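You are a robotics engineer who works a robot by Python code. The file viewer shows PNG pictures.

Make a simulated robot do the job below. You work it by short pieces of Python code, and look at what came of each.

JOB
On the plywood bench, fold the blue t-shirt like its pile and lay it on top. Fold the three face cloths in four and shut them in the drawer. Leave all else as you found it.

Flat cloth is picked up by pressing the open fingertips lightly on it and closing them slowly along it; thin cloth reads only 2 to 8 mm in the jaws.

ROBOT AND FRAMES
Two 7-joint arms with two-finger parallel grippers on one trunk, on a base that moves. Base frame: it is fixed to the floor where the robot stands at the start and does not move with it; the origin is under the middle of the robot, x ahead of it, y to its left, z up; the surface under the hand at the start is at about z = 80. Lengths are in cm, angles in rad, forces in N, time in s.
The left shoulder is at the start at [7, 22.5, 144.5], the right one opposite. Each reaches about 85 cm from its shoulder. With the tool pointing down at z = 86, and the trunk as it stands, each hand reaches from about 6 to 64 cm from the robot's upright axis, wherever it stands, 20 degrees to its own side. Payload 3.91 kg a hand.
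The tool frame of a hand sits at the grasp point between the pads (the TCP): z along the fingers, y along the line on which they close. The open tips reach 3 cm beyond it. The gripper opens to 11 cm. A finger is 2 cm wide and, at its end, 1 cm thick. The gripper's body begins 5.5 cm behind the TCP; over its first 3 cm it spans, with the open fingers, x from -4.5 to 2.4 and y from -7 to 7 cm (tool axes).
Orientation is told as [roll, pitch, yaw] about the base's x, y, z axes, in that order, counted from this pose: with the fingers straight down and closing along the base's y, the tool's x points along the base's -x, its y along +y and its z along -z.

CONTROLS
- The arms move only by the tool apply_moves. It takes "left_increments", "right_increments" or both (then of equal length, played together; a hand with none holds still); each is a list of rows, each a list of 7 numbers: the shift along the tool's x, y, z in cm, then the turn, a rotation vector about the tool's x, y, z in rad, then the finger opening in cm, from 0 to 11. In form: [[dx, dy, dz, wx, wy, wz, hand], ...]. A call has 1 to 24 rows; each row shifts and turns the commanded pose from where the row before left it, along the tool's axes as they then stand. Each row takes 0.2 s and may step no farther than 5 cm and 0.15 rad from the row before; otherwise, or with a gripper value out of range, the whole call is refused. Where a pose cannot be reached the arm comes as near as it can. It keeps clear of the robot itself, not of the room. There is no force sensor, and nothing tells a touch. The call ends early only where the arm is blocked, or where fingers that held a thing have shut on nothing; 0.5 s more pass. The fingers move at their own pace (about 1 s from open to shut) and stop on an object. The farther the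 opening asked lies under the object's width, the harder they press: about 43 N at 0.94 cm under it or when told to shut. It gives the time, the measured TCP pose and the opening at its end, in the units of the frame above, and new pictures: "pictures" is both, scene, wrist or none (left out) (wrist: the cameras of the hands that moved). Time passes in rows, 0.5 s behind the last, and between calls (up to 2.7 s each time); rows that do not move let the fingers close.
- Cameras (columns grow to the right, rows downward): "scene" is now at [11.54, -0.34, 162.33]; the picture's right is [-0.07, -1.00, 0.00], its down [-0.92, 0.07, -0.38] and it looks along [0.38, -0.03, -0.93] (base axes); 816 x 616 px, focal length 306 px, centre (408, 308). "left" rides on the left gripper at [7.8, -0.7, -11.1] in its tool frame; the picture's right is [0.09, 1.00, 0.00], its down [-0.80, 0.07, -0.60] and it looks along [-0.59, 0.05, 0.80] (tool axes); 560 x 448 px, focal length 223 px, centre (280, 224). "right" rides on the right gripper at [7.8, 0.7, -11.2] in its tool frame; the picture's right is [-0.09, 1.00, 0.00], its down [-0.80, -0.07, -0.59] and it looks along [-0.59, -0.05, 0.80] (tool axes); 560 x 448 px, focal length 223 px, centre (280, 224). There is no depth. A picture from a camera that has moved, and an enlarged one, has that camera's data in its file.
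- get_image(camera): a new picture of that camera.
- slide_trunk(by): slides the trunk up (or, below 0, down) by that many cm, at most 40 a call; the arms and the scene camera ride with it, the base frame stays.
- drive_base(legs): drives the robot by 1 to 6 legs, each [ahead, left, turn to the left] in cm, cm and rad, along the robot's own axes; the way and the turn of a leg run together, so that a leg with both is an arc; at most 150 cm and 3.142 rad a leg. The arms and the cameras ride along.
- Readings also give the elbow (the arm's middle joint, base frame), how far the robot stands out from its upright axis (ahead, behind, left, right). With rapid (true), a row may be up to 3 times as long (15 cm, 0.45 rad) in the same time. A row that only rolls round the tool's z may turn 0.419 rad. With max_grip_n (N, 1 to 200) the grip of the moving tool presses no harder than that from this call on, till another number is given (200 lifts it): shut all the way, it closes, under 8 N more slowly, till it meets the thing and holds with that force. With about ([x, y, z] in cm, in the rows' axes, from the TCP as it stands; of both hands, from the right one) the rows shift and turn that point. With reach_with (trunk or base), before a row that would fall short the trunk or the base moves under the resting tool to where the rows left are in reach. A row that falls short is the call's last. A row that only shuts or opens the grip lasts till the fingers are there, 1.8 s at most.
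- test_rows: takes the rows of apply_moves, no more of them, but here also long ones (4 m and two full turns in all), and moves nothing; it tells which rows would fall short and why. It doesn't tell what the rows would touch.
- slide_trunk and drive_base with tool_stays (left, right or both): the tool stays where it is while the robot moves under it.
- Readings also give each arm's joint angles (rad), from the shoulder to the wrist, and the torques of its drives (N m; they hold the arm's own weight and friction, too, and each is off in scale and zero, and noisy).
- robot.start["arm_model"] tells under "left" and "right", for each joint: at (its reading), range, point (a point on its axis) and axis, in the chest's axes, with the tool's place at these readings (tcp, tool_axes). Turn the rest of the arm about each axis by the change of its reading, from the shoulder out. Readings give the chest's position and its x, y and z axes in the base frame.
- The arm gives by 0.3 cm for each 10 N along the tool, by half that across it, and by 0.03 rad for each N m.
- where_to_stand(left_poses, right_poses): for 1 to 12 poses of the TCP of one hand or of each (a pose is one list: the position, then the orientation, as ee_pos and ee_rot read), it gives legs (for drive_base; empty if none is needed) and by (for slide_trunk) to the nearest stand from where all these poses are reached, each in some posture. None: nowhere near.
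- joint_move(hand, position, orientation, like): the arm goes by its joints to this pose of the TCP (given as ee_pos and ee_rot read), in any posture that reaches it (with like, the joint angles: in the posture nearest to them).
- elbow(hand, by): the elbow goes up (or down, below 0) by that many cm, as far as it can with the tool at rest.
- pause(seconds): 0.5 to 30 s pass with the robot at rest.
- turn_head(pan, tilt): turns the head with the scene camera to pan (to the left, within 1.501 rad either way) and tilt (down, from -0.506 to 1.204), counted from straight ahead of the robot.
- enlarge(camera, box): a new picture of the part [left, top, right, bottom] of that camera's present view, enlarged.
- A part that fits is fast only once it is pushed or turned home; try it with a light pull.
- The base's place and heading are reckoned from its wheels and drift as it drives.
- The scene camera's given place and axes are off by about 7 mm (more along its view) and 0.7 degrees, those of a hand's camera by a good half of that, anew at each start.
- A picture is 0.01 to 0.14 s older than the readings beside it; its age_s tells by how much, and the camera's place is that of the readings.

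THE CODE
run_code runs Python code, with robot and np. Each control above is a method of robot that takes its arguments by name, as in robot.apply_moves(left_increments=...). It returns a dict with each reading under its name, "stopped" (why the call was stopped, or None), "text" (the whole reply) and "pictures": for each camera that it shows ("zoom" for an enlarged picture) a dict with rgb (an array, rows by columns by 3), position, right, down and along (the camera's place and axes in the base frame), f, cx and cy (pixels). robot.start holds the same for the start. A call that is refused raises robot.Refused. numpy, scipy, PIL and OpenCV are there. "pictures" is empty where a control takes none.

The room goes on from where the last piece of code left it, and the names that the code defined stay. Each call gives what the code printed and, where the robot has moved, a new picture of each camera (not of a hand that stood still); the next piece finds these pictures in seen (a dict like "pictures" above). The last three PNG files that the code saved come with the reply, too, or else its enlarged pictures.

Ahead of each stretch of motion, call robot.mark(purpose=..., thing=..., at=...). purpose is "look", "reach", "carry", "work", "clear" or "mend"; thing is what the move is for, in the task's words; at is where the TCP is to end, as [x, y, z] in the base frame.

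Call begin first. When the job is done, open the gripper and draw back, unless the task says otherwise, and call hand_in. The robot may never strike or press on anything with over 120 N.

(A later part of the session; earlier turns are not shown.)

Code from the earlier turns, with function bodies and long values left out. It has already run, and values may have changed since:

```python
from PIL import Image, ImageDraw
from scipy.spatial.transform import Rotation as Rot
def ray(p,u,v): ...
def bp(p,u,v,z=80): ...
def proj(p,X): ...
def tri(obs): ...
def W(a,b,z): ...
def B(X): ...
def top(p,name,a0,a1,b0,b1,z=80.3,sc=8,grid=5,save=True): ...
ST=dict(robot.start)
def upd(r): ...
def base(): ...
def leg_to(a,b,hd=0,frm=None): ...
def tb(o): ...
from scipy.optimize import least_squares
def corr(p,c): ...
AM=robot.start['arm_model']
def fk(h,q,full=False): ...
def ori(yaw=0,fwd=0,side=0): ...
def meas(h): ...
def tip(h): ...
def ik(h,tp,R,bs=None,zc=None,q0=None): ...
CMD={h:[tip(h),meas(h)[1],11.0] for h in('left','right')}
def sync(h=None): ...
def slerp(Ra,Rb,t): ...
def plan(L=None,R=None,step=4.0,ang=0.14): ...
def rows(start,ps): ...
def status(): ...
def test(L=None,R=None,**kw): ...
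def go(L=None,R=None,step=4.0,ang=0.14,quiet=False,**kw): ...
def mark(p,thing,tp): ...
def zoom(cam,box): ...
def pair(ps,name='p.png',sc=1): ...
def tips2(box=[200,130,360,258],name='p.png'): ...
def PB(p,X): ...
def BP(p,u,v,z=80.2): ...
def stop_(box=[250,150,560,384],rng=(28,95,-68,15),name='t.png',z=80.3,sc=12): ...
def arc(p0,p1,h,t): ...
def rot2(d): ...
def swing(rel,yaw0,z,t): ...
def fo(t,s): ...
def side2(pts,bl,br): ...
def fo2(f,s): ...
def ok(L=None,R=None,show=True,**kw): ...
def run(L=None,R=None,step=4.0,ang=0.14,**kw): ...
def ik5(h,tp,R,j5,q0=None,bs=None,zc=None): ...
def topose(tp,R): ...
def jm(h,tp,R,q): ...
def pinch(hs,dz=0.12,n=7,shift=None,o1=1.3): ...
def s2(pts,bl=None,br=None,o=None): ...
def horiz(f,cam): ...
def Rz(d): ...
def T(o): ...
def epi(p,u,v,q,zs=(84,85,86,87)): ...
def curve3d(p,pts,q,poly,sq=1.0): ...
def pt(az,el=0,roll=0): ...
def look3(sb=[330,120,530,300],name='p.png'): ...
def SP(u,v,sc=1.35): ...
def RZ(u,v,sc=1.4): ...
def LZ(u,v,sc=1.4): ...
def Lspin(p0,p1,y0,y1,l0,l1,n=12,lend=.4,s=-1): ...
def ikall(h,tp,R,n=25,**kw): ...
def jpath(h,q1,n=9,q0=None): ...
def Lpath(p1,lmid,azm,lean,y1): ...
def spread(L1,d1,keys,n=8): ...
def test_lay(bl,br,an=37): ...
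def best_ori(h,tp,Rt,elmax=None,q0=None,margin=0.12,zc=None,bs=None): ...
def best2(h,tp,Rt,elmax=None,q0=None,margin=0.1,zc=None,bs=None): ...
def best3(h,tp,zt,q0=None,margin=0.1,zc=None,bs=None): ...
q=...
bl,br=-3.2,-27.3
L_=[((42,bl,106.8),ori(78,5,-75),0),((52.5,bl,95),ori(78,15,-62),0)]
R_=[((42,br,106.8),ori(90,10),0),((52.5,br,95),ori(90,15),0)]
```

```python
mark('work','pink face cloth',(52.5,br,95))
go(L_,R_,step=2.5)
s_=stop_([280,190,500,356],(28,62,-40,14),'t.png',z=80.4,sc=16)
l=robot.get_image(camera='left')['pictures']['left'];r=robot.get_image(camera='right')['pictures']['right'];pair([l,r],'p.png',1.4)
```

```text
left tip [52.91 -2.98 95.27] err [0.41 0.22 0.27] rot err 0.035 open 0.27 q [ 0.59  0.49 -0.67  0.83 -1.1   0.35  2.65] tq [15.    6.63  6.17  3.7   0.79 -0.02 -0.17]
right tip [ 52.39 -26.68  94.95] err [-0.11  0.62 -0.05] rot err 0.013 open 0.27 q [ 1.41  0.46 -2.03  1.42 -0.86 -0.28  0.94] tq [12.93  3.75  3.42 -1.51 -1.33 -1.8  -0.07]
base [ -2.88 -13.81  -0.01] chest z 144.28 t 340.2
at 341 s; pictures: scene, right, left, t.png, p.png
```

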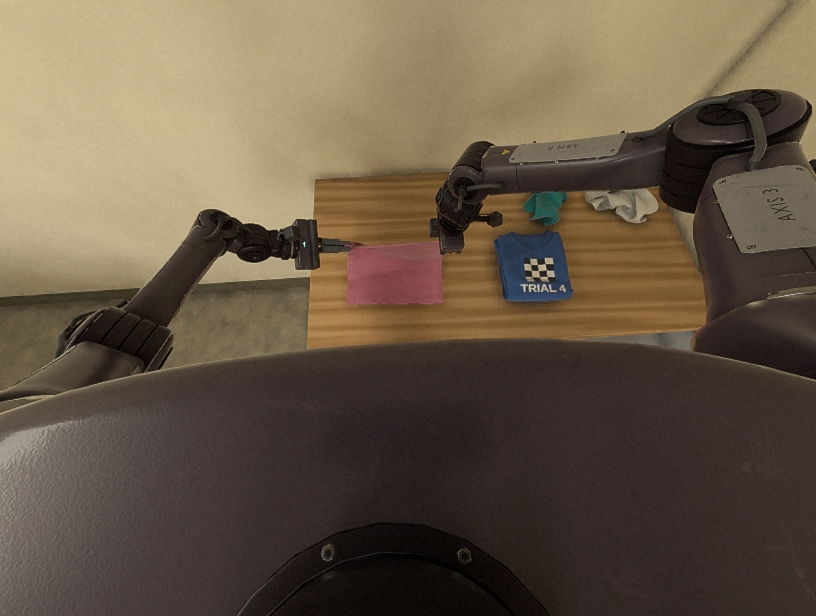

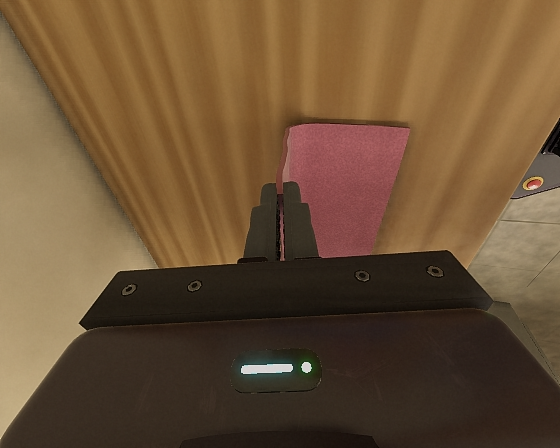

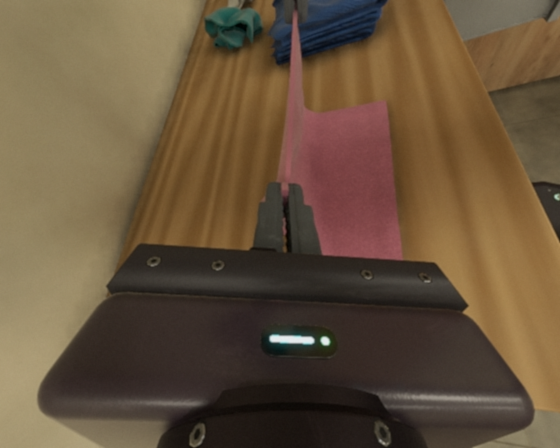

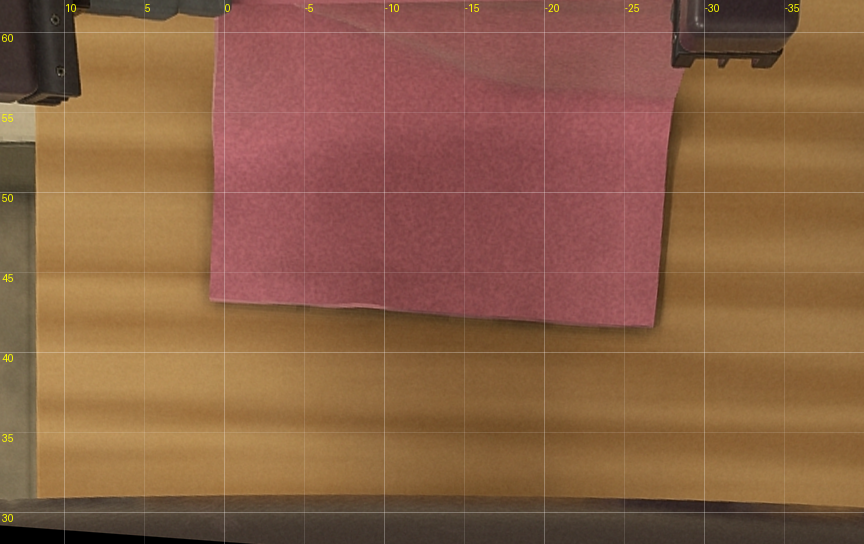

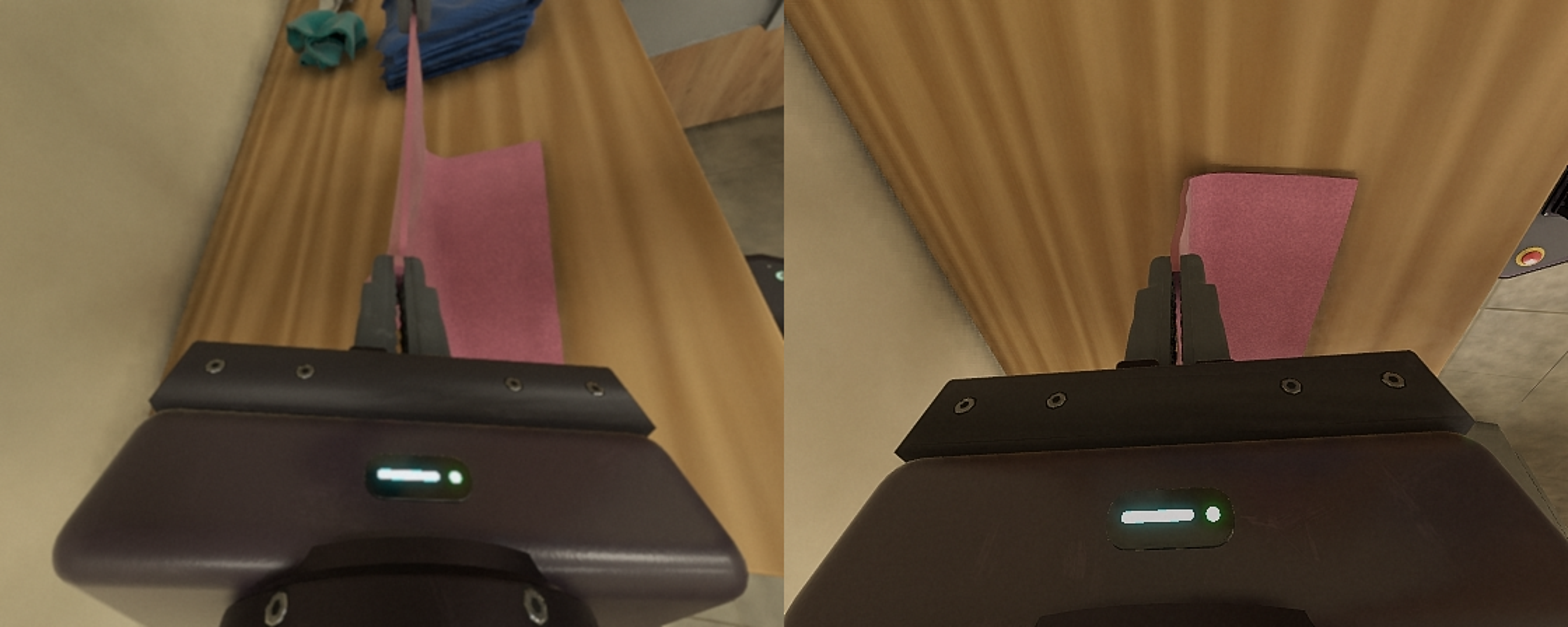

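```python
def clear(tp,R,op=2):
    pts=[(x,y,-8.5) for x in(-4.5,2.4) for y in(-7,7)]+[(x,y,0) for x in(-1,1) for y in(-op/2-1,op/2+1)]
    P=np.array(tp)+np.array(pts)@R.T;return round(P[:4,2].min(),2),round(P[4:,2].min(),2)
RLr=ori(105,15,-45);RRr=ori(90,45)
print(clear((45,-2.6,82.4),RLr),clear((43.3,-25.9,82.2),RRr))
RLa=CMD['left'][1].copy()
L_=[((51.8,-3.1,92),slerp(RLa,RLr,.25),0),((48.3,-2.9,88.7),slerp(RLa,RLr,.55),0),((45.7,-2.7,85),slerp(RLa,RLr,.85),0),((44.9,-2.7,82.5),RLr,0)]
R_=[((51.3,-26.5,92),ori(88,25),0),((47.3,-26.2,88.7),ori(87,35),0),((44.3,-25.9,84.8),ori(87,43),0),((43.3,-25.8,82.2),ori(87,45),0)]
mark('work','pink face cloth',R_[-1][0])
run(L_,R_,step=2.5)
s_=stop_([280,190,500,356],(30,64,-40,14),'t.png',z=80.8,sc=16)
l=robot.get_image(camera='left')['pictures']['left'];r=robot.get_image(camera='right')['pictures']['right'];pair([l,r],'p.png',1.4)
```

```text
(np.float64(84.53), np.float64(81.58)) (np.float64(83.26), np.float64(80.79))
left tip [45.52 -1.79 82.67] err [0.62 0.91 0.17] rot err 0.041 open 0.27 q [ 0.26  0.34 -0.3   0.89 -0.99 -0.15  2.78] tq [11.7   5.6   5.22  5.67  1.15 -0.32 -0.03]
right tip [ 43.1  -25.19  82.17] err [-0.2   0.61 -0.03] rot err 0.015 open 0.24 q [ 0.92  0.42 -2.31  1.4   0.32 -0.95  0.46] tq [ 8.04  4.49  1.89  0.66  0.61 -2.47 -0.17]
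base [ -2.88 -13.81  -0.01] chest z 144.29 t 343.1
at 343 s; pictures: scene, right, left, t.png, p.png
```

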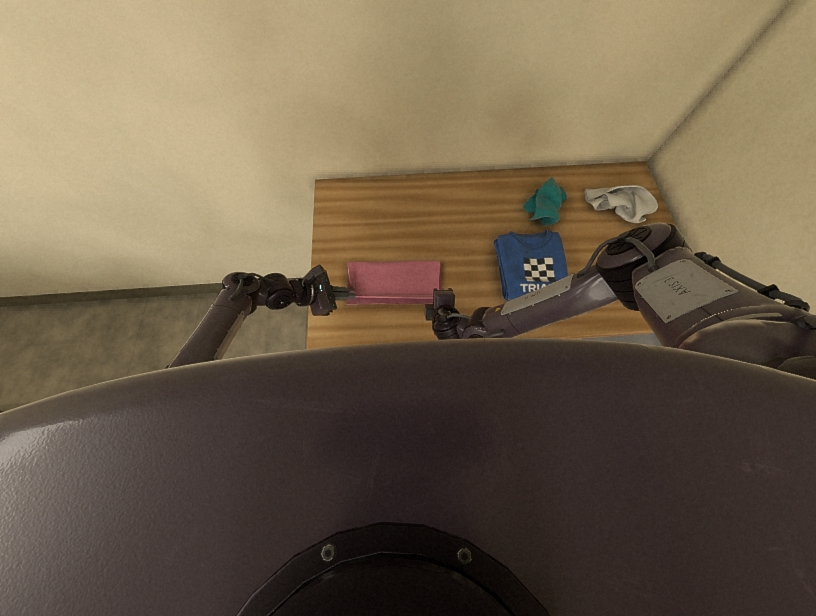

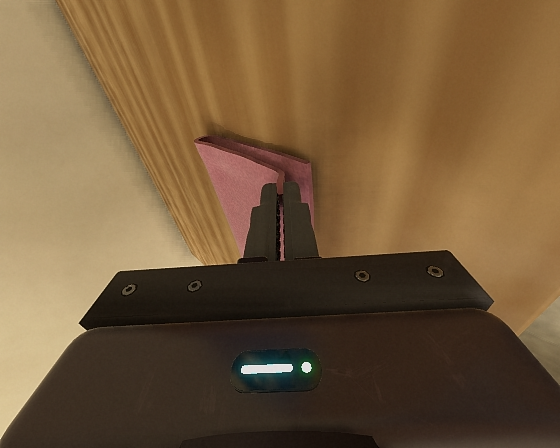

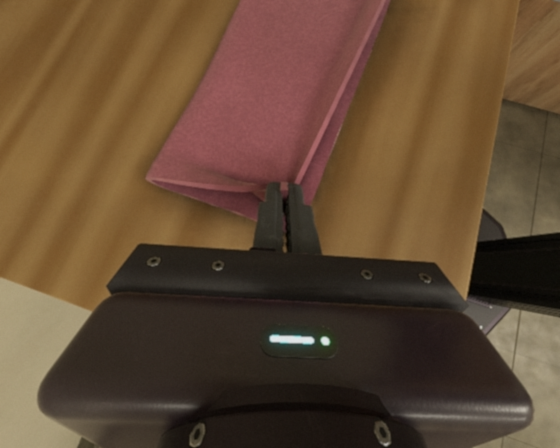

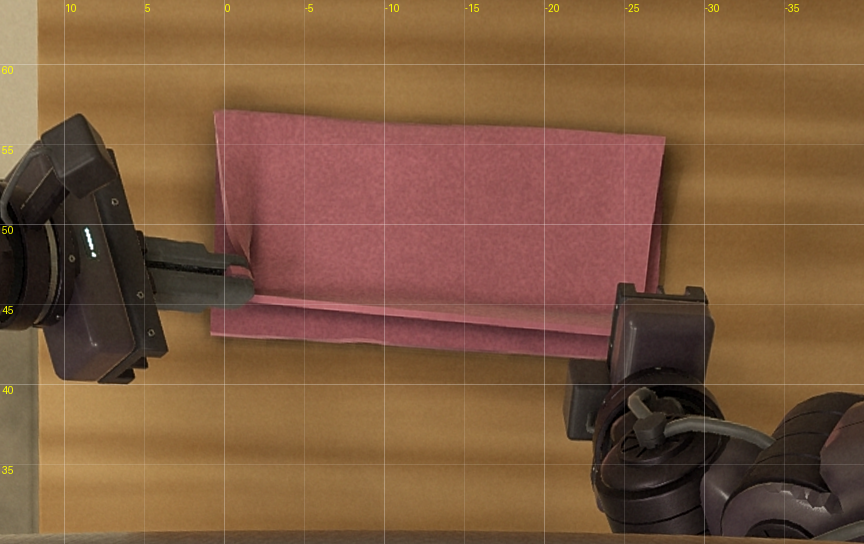

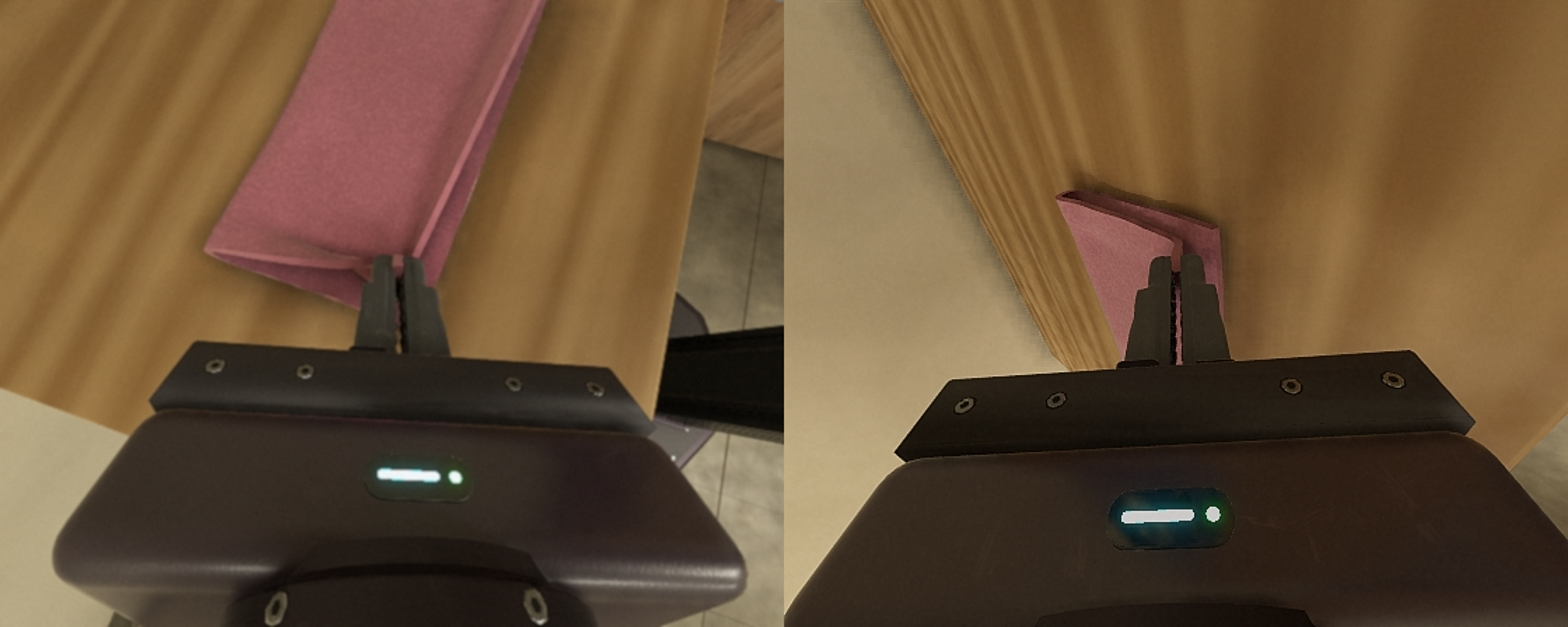

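```python
mark('clear','pink face cloth',(47,-13.3,91))
pL=CMD['left'][0].copy();pR=CMD['right'][0].copy()
L1=[(pL+[-0.3,-0.6,-0.3],None,1.0,2),(None,None,2.4,2),(pL+[-1.5,2.5,2.0],None,2.4,2),(pL+[-3,7,7],ori(85,15,-40),2.6),((40,10,98),ori(20,20,-20),3)]
R1=[(pR+[0,0,0],None,1.0,2),(None,None,2.2,2),(pR+[-3,0,0.9],None,2.2,2),(pR+[-5,0,5.5],ori(80,38),2.6),((46,-13.3,91),ori(-3,5),4.2)]
run(L1,R1)
s_=stop_([280,190,500,356],(30,64,-40,14),'t.png',z=80.8,sc=16)
r=robot.get_image(camera='right')['pictures']['right'];top(r,'t2.png',36,64,-34,8,z=80.8,sc=18);
```

```text
left tip [40.62 10.83 98.47] err [0.62 0.83 0.47] rot err 0.045 open 2.96 q [-0.1   0.96 -0.25  1.94 -0.96 -0.46  1.99] tq [ 7.08  5.06  7.32  6.25  0.73  0.65 -0.06]
right tip [ 45.84 -13.1   90.84] err [-0.16  0.2  -0.16] rot err 0.001 open 4.15 q [ 0.27 -0.07 -0.53  1.28 -0.27 -1.46  0.86] tq [ 8.37 -3.59  0.28  8.06  0.22  0.18 -0.11]
base [ -2.88 -13.81  -0.01] chest z 144.25 t 348.6
at 349 s; pictures: scene, right, left, t.png, t2.png
```

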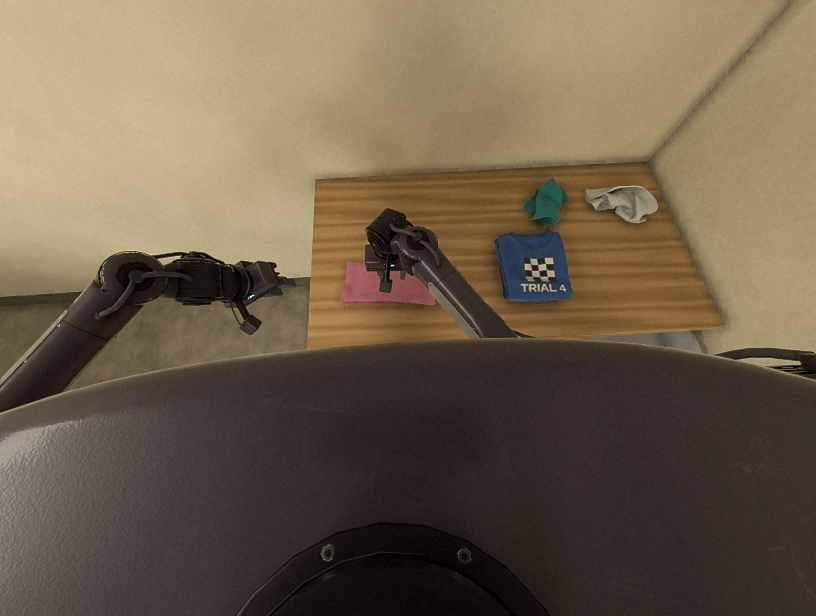

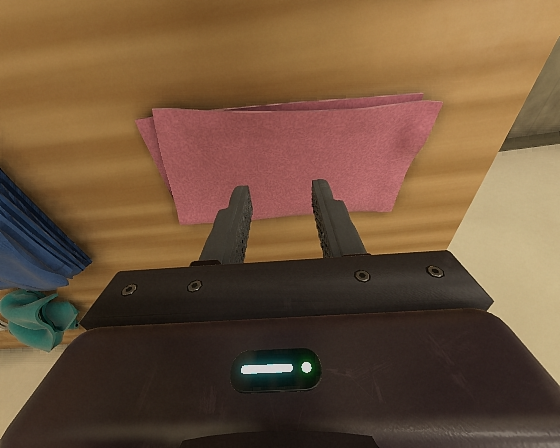

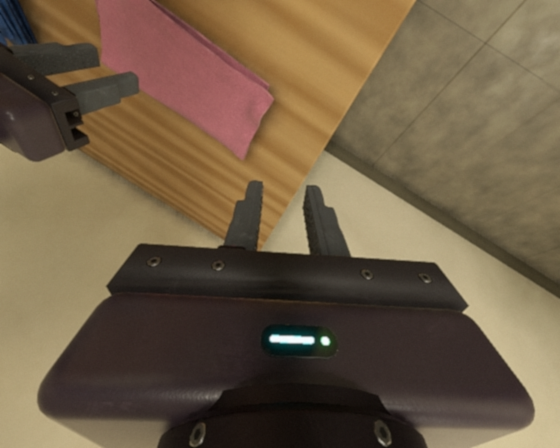

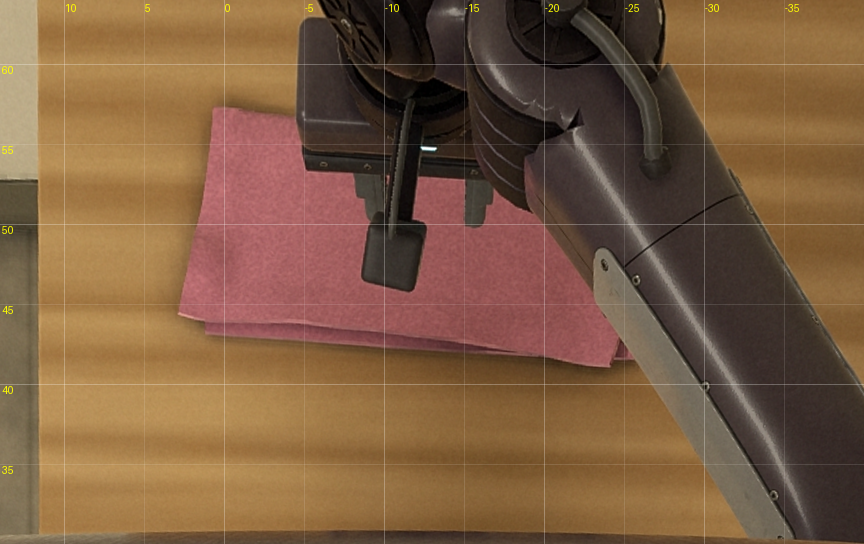

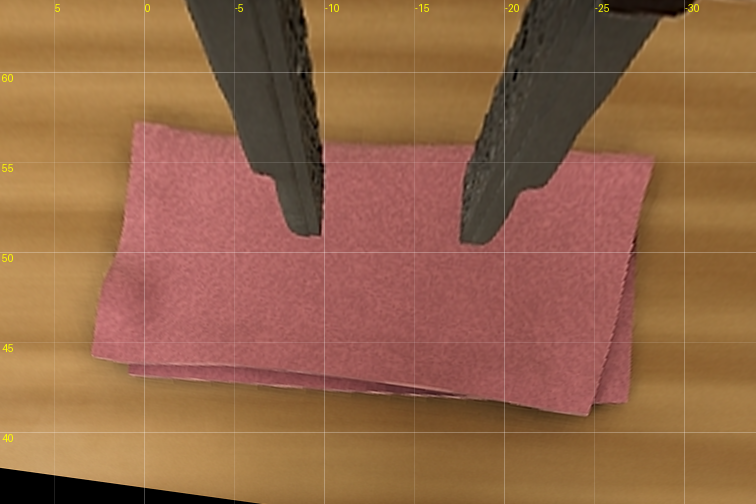

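```python
sync('left')
RP=ori(-5.5);P=np.array([48.7,-13.0,80.55])
mark('reach','pink face cloth',P)
run(R=[(P+[0,0,2],RP,5.0),(P,RP,5.0,2)])
```

```text
left tip [40.57 10.84 98.48] err [-0.05  0.02  0.01] rot err 0.003 open 2.96 q [-0.1   0.96 -0.25  1.93 -0.96 -0.46  1.98] tq [ 7.9   5.05  6.67  5.83  0.69  0.71 -0.14]
right tip [ 48.71 -12.72  80.62] err [0.01 0.28 0.07] rot err 0.007 open 5.07 q [ 0.64 -0.21 -0.59  0.42 -0.37 -1.03  1.  ] tq [ 8.91 -3.22  0.43  5.54  0.19  0.9  -0.01]
base [ -2.88 -13.82  -0.01] chest z 144.33 t 350.6
at 351 s; pictures: scene, right
```

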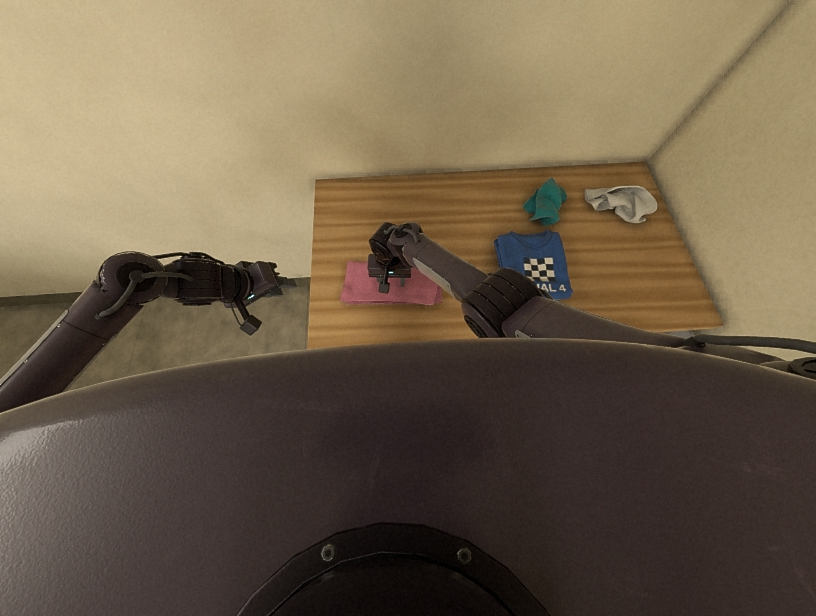

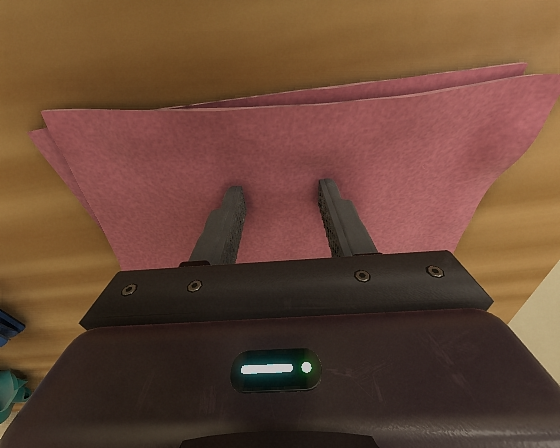

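```python
mark('work','pink face cloth',P)
pinch(['right'],dz=0.10,n=7,o1=1.7)
b=zoom('right',[130,40,430,280]);Image.fromarray(b['rgb']).resize((840,672)).save('p.png')
```

```text
left tip [40.59 10.83 98.5 ] err [-0.03 -0.    0.03] rot err 0.003 open 2.96 q [-0.1   0.96 -0.25  1.94 -0.96 -0.46  1.99] tq [ 7.32  5.49  7.06  6.07  0.89  0.67 -0.08]
right tip [ 48.77 -12.74  80.67] err [0.07 0.26 0.02] rot err 0.007 open 0.85 q [ 0.63 -0.21 -0.59  0.43 -0.37 -1.03  1.01] tq [ 8.77 -4.07  0.3   4.93 -0.01  0.26 -0.04]
base [ -2.88 -13.81  -0.01] chest z 144.32 t 355.2
at 355 s; pictures: scene, right, p.png
```

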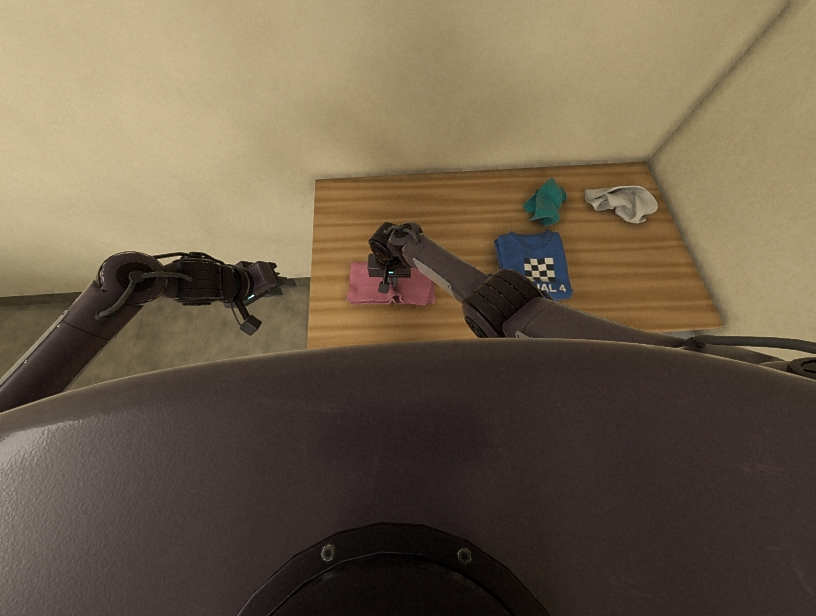

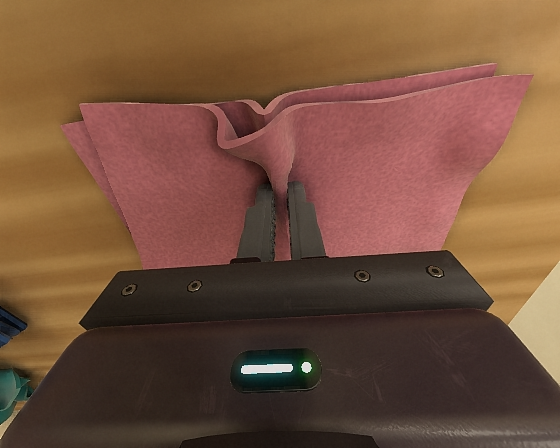

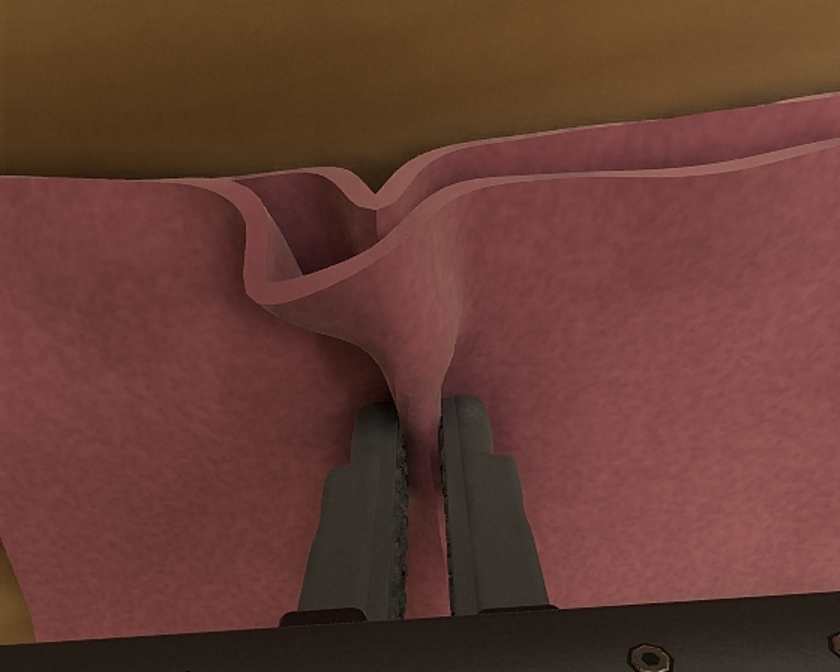

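```python
s_=zoom('scene',[335,245,455,335]);Image.fromarray(s_['rgb']).save('s.png')
l=robot.get_image(camera='left')['pictures']['left']
a=zoom('left',[100,10,280,154]);b=zoom('right',[235,130,325,230]);pair([a,b],'p.png',1.4)
```

```text
at 355 s; pictures: s.png, p.png
```

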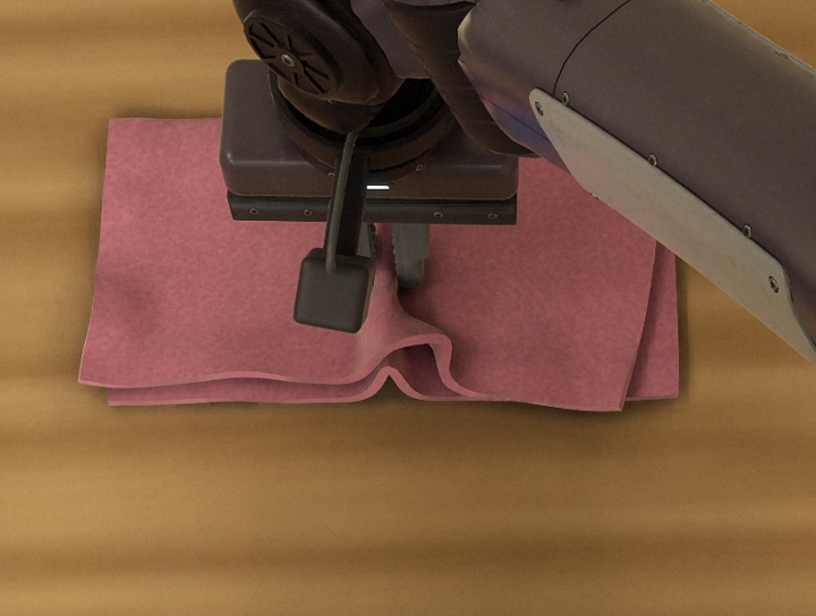

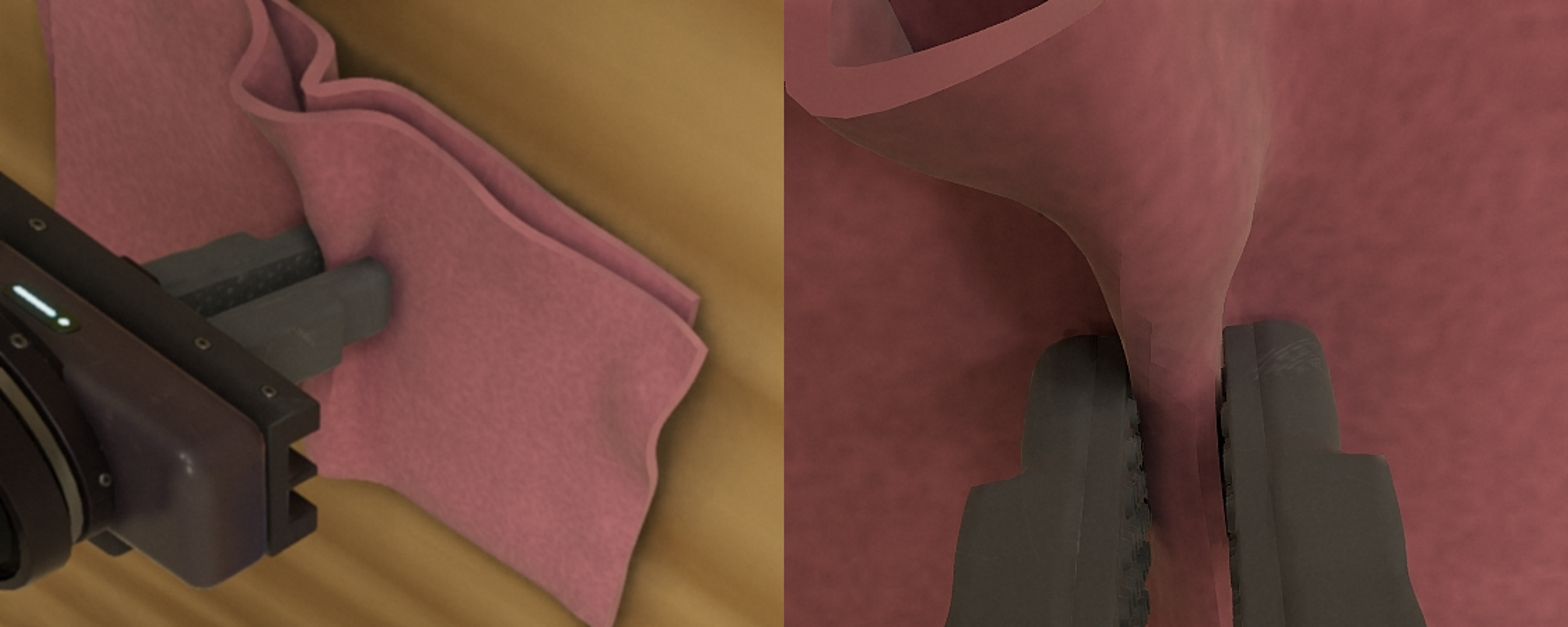

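```python
print(BP(s_,110,402,80.4),BP(s_,679,397,80.4),BP(s_,79,381,80.9),BP(s_,622,407,80.9))
go(R=[(P+[0,0,4.5],None,0,4)])
s_=zoom('scene',[335,245,455,335]);Image.fromarray(s_['rgb']).save('s.png')
a=zoom('left',[100,10,280,154]);b=zoom('right',[130,40,430,280]);pair([a,b],'p.png',1.4)
```

```text
[43.29 -0.34 80.4 ] [ 41.77 -24.51  80.4 ] [44.14  0.88 80.9 ] [ 41.28 -21.99  80.9 ]
left tip [40.61 10.84 98.49] err [-0.01  0.01  0.02] rot err 0.003 open 2.96 q [-0.11  0.96 -0.25  1.94 -0.96 -0.46  1.99] tq [ 7.26  5.29  6.99  6.12  0.8   0.61 -0.09]
right tip [ 48.56 -12.85  84.93] err [-0.14  0.15 -0.12] rot err 0.006 open 0.82 q [ 0.53 -0.13 -0.54  0.76 -0.5  -1.24  1.1 ] tq [10.31 -3.52  0.93  7.42  0.13  0.01 -0.03]
base [ -2.88 -13.81  -0.01] chest z 144.31 t 357.1
at 357 s; pictures: scene, right, s.png, p.png
```

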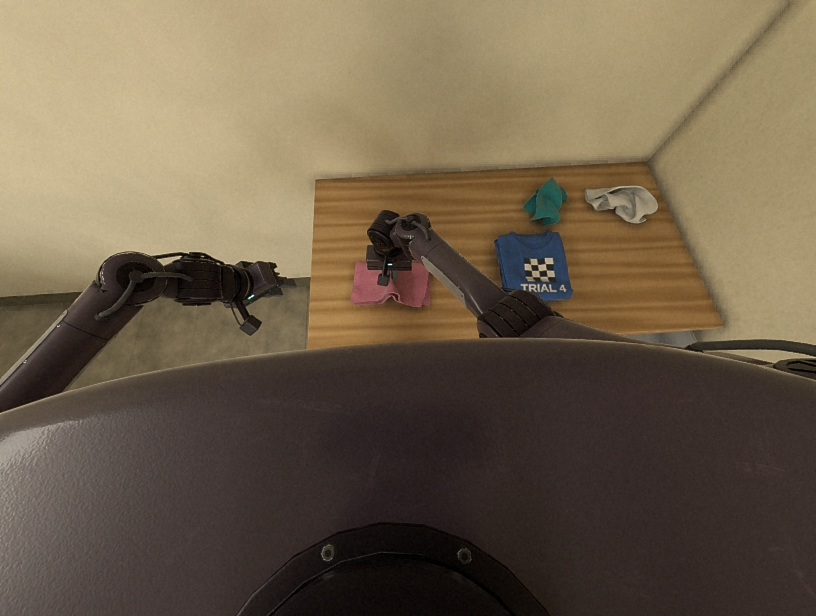

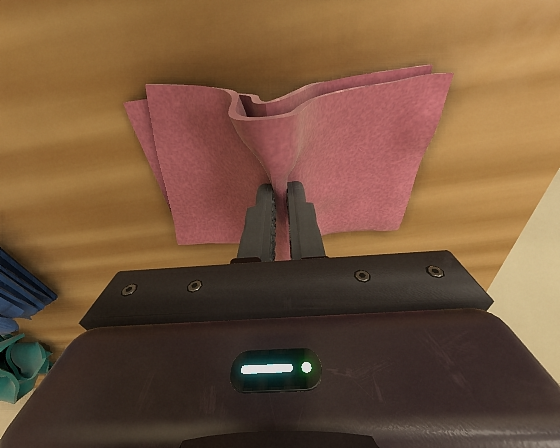

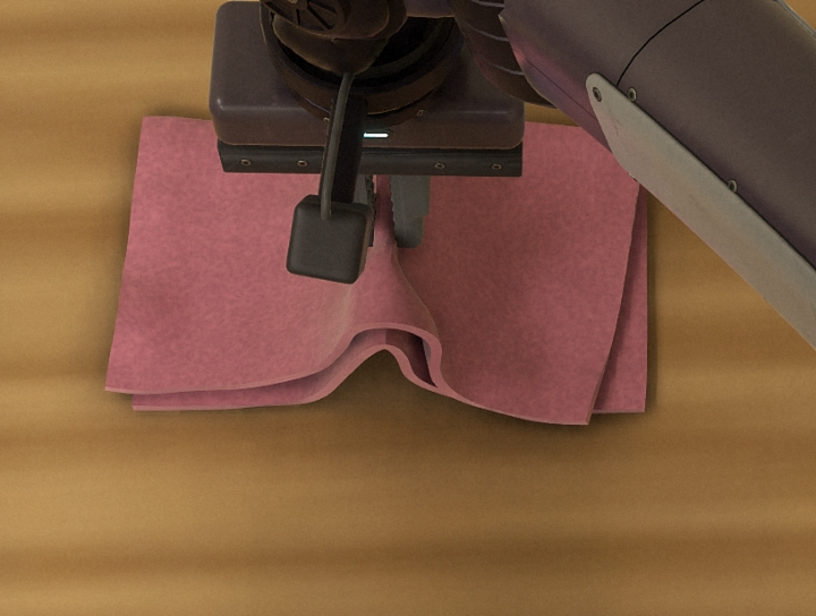

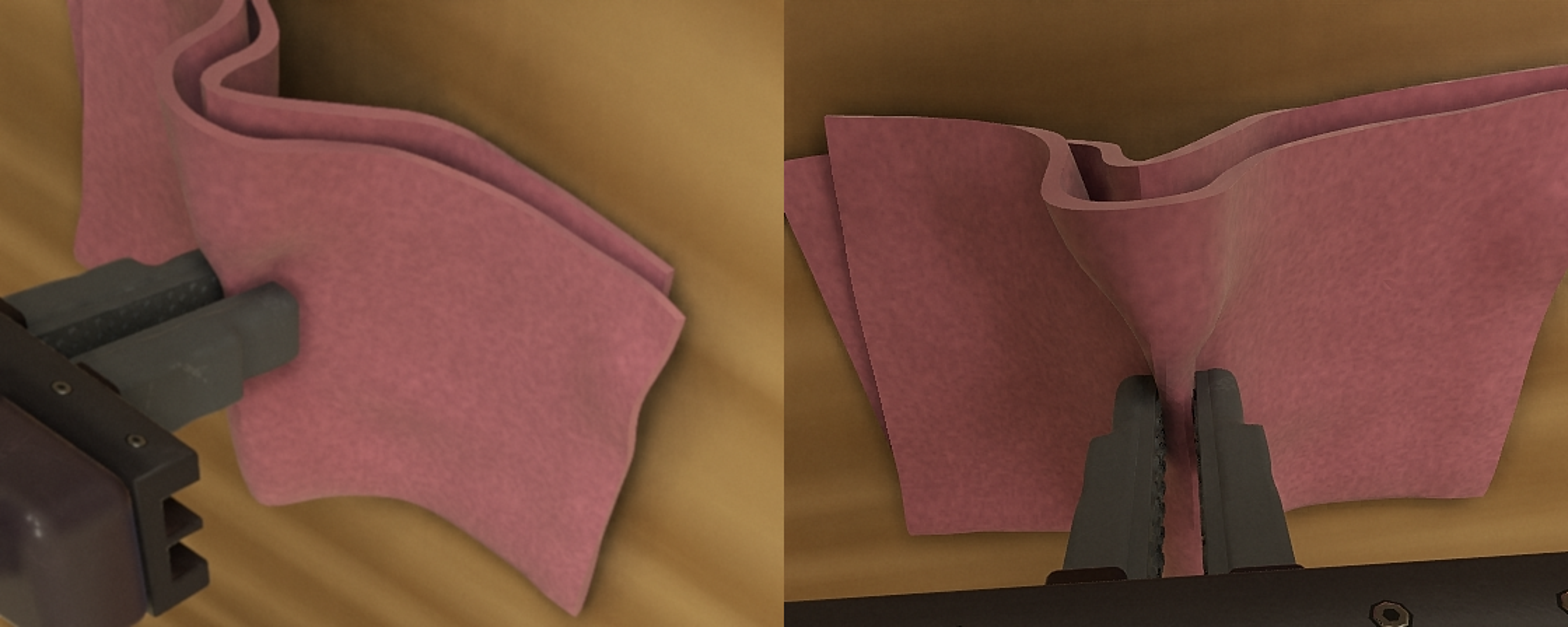

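```python
mark('work','pink face cloth',(47,-13.5,100))
go(R=[(P+[0,0,14],None,0,5),((47,-13.5,100),ori(0,5),0,2)])
s_=zoom('scene',[335,215,455,305]);Image.fromarray(s_['rgb']).save('s.png')
l=robot.get_image(camera='left')['pictures']['left'];r=robot.get_image(camera='right')['pictures']['right'];pair([l,r],'p.png',1.4)
```

```text
left tip [40.62 10.85 98.48] err [-0.    0.02  0.01] rot err 0.003 open 2.96 q [-0.11  0.97 -0.24  1.94 -0.96 -0.46  1.99] tq [ 7.53  5.06  6.38  5.71  0.76  0.67 -0.14]
right tip [ 46.77 -13.41  99.83] err [-0.23  0.09 -0.17] rot err 0.005 open 0.82 q [ 1.36  0.15 -1.78  1.31 -1.25 -0.22  2.72] tq [12.49 -0.94  5.97  1.22  0.29 -0.1  -0.1 ]
base [ -2.88 -13.82  -0.01] chest z 144.31 t 361.9
at 363 s; pictures: scene, right, s.png, p.png
```

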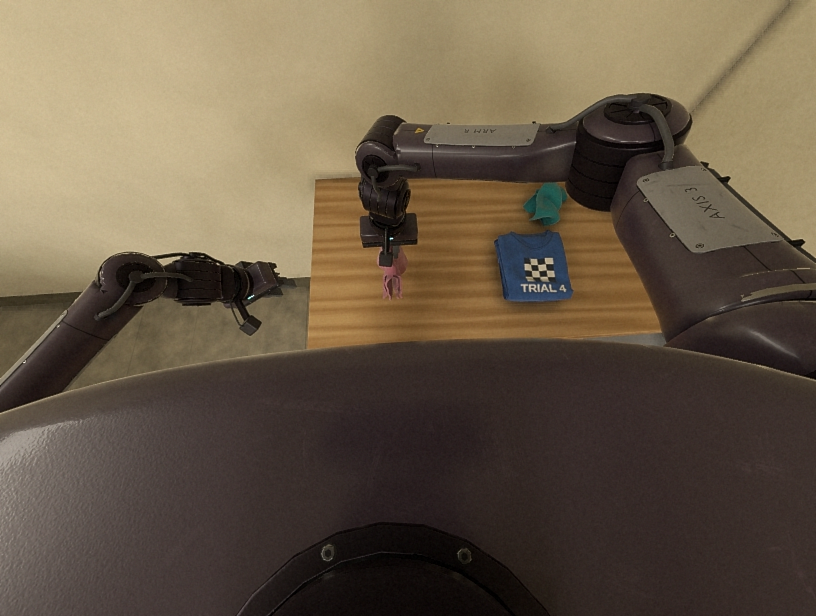

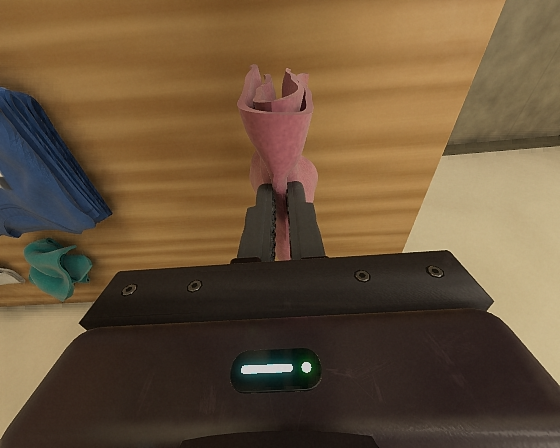

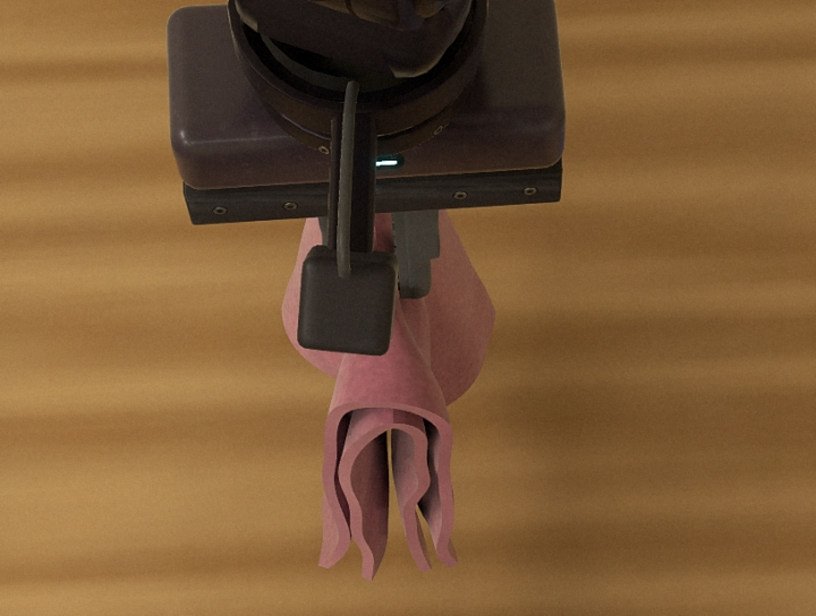

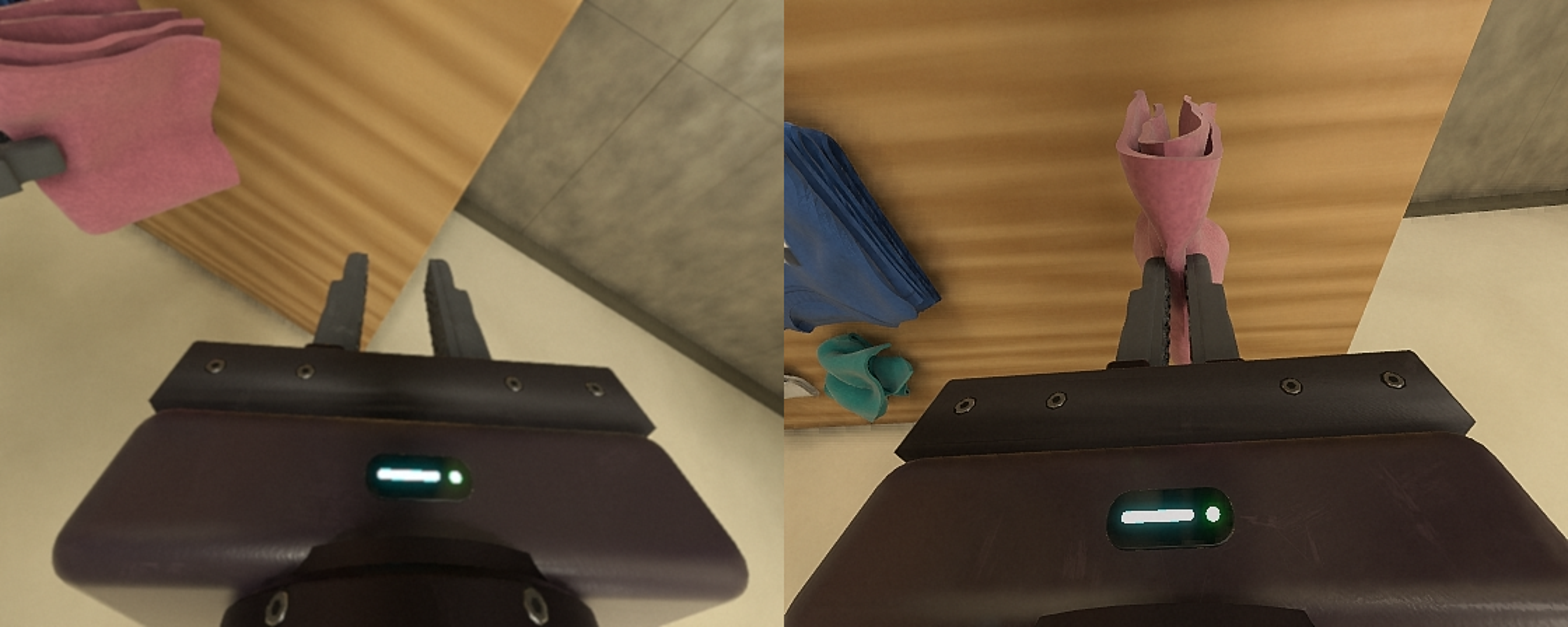

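```python
def jpts(h,q,bs=None,zc=None):
    bs=base() if bs is None else bs; zc=ST['chest position'][2] if zc is None else zc
    m=AM[h];Rc=Rot.from_euler('z',bs[2]).as_matrix();R=np.eye(3);t=np.zeros(3);out=[]
    for i in range(7):
        p=np.array(m['point'][i]);out.append(R@p+t)
        Ri=Rot.from_rotvec(np.array(m['axis'][i])*(q[i]-m['at'][i])).as_matrix()
        t=R@(p-Ri@p)+t;R=R@Ri
    return (np.array(out)+[.45,0,0])@Rc.T+[bs[0],bs[1],zc]
print(jpts('right',ST['right_joint angles']));print(B(ST['right_elbow']) if 'right_elbow' in ST else [k for k in ST])
for bs,zc in [((-22,-46,0),144.3),((-22,-46,0),133),((-22,-46,0),128)]:
    q=[0.2,0.3,-0.3,1.4,0,-0.8,0]
    for tp,R in [((14,-90,95),ori(0,0,-20)),((14,-91.5,79),ori(0,0,-35)),((14,-84,68),ori(0,0,-35))]:
        q,e=ik('right',tp,R,bs=bs,zc=zc,q0=q);print(zc,tp,q,round(e,2),'elbow',jpts('right',q,bs,zc)[3],'wrist',jpts('right',q,bs,zc)[5])
```

```text
[[  4.05 -29.44 144.34]
 [  4.01 -36.44 144.34]
 [ 12.71 -37.84 142.5 ]
 [ 33.22 -39.18 137.75]
 [ 45.18 -14.57 129.54]
 [ 44.36 -13.9  122.11]
 [ 44.86 -13.92 116.63]]
[ 33.44 -38.78 137.7 ]
144.3 (14, -90, 95) [-0.31  0.3   0.21  1.85  0.02 -1.56 -0.13] 0.0 elbow [-21.76 -77.91 116.56] wrist [ 14.   -82.48 115.68]
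144.3 (14, -91.5, 79) [-0.08  0.46 -0.41  1.2   0.42 -1.16  0.06] 0.0 elbow [-15.26 -81.21 117.05] wrist [ 14.   -78.89  97.03]
144.3 (14, -84, 68) [ 0.27  0.14 -0.66  0.39  0.35 -0.84  0.35] 0.01 elbow [ -5.44 -71.61 115.98] wrist [ 14.   -71.39  86.03]
133 (14, -90, 95) [-0.25  0.29  0.31  2.11  0.03 -1.87 -0.25] 0.0 elbow [-20.08 -77.81 104.87] wrist [ 14.   -82.48 115.68]
133 (14, -91.5, 79) [-0.24  0.65 -0.29  1.67  0.29 -1.47  0.15] 0.0 elbow [-18.88 -86.36 109.09] wrist [ 14.   -78.89  97.03]
133 (14, -84, 68) [-0.01  0.49 -0.67  1.26  0.41 -1.31  0.28] 0.0 elbow [-13.66 -81.55 105.93] wrist [ 14.   -71.39  86.03]
128 (14, -90, 95) [-0.21  0.28  0.36  2.19  0.   -1.96 -0.3 ] 1.13 elbow [-18.91 -77.65  99.63] wrist [ 13.38 -82.56 114.91]
128 (14, -91.5, 79) [-0.3   0.68 -0.18  1.83  0.18 -1.58  0.18] 0.0 elbow [-20.1  -87.14 104.93] wrist [ 14.   -78.89  97.03]
128 (14, -84, 68) [-0.06  0.6  -0.64  1.49  0.3  -1.46  0.38] 0.0 elbow [-14.82 -84.64 102.61] wrist [ 14.   -71.39  86.03]
at 363 s; pictures: none, as the robot has not moved
```

```python
bs=base();BD=(-17,-46)
tp=np.array([14.5-BD[0]+bs[0],-88-BD[1]+bs[1],104]);Rp=ori(0,0,-20)
q1,e=ik('right',tp,Rp,q0=[-0.2,0.3,0.0,1.9,0,-1.6,0]);print(tp,q1,e,jpts('right',q1)[3])
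jpath('right',q1)
```

```text
[ 28.62 -55.82 104.  ] [-0.44  0.25  0.3   2.21  0.   -1.78 -0.18] 0.0007677994500091773 [ -6.45 -44.32 117.28]
0.00 [ 46.36 -13.96 100.2 ] z [ 0.09 -0.   -1.  ] -x [ 1.   -0.    0.09]
0.12 [ 43.15  -2.57 101.68] z [ 0.14  0.31 -0.94] -x [0.95 0.24 0.22]
0.25 [ 43.59   3.67 106.68] z [ 0.26  0.53 -0.81] -x [0.86 0.26 0.44]
0.38 [ 47.43   3.09 111.46] z [ 0.43  0.58 -0.69] -x [0.78 0.16 0.61]
0.50 [ 52.03  -4.28 113.13] z [ 0.58  0.46 -0.67] -x [0.72 0.07 0.69]
0.62 [ 53.83 -16.66 111.07] z [ 0.64  0.24 -0.73] -x [0.74 0.05 0.67]
0.75 [ 50.29 -31.23 107.05] z [ 0.54 -0.02 -0.84] -x [0.84 0.06 0.54]
0.88 [ 41.21 -45.04 103.92] z [ 0.3  -0.23 -0.93] -x [0.95 0.05 0.3 ]
1.00 [ 28.62 -55.82 104.  ] z [-0.   -0.34 -0.94] -x [ 1. -0. -0.]
at 363 s; pictures: none, as the robot has not moved
```

```python
mark('carry','pink face cloth',(14.5,-91,79))
run(R=[((38,-34,103),ori(0,3,-8),0),(tp,Rp,0)],step=3.5)
print('elbow',B(ST['right_elbow']))
```

```text
left tip [40.61 10.72 98.53] err [-0.01 -0.11  0.06] rot err 0.003 open 2.96 q [-0.1   0.96 -0.24  1.94 -0.96 -0.46  1.99] tq [ 7.78  5.02  6.81  5.67  0.69  0.64 -0.1 ]
right tip [ 28.56 -55.74 103.9 ] err [-0.06  0.08 -0.1 ] rot err 0.007 open 0.78 q [ 1.64  1.4  -2.12  2.14 -1.39 -0.51  2.33] tq [ 5.7  -0.58  4.94  1.44 -0.32 -0.21 -0.11]
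base [ -2.88 -13.81  -0.01] chest z 144.22 t 366.5
elbow [ 10.92 -65.45 143.6 ]
at 367 s; pictures: scene, right
```

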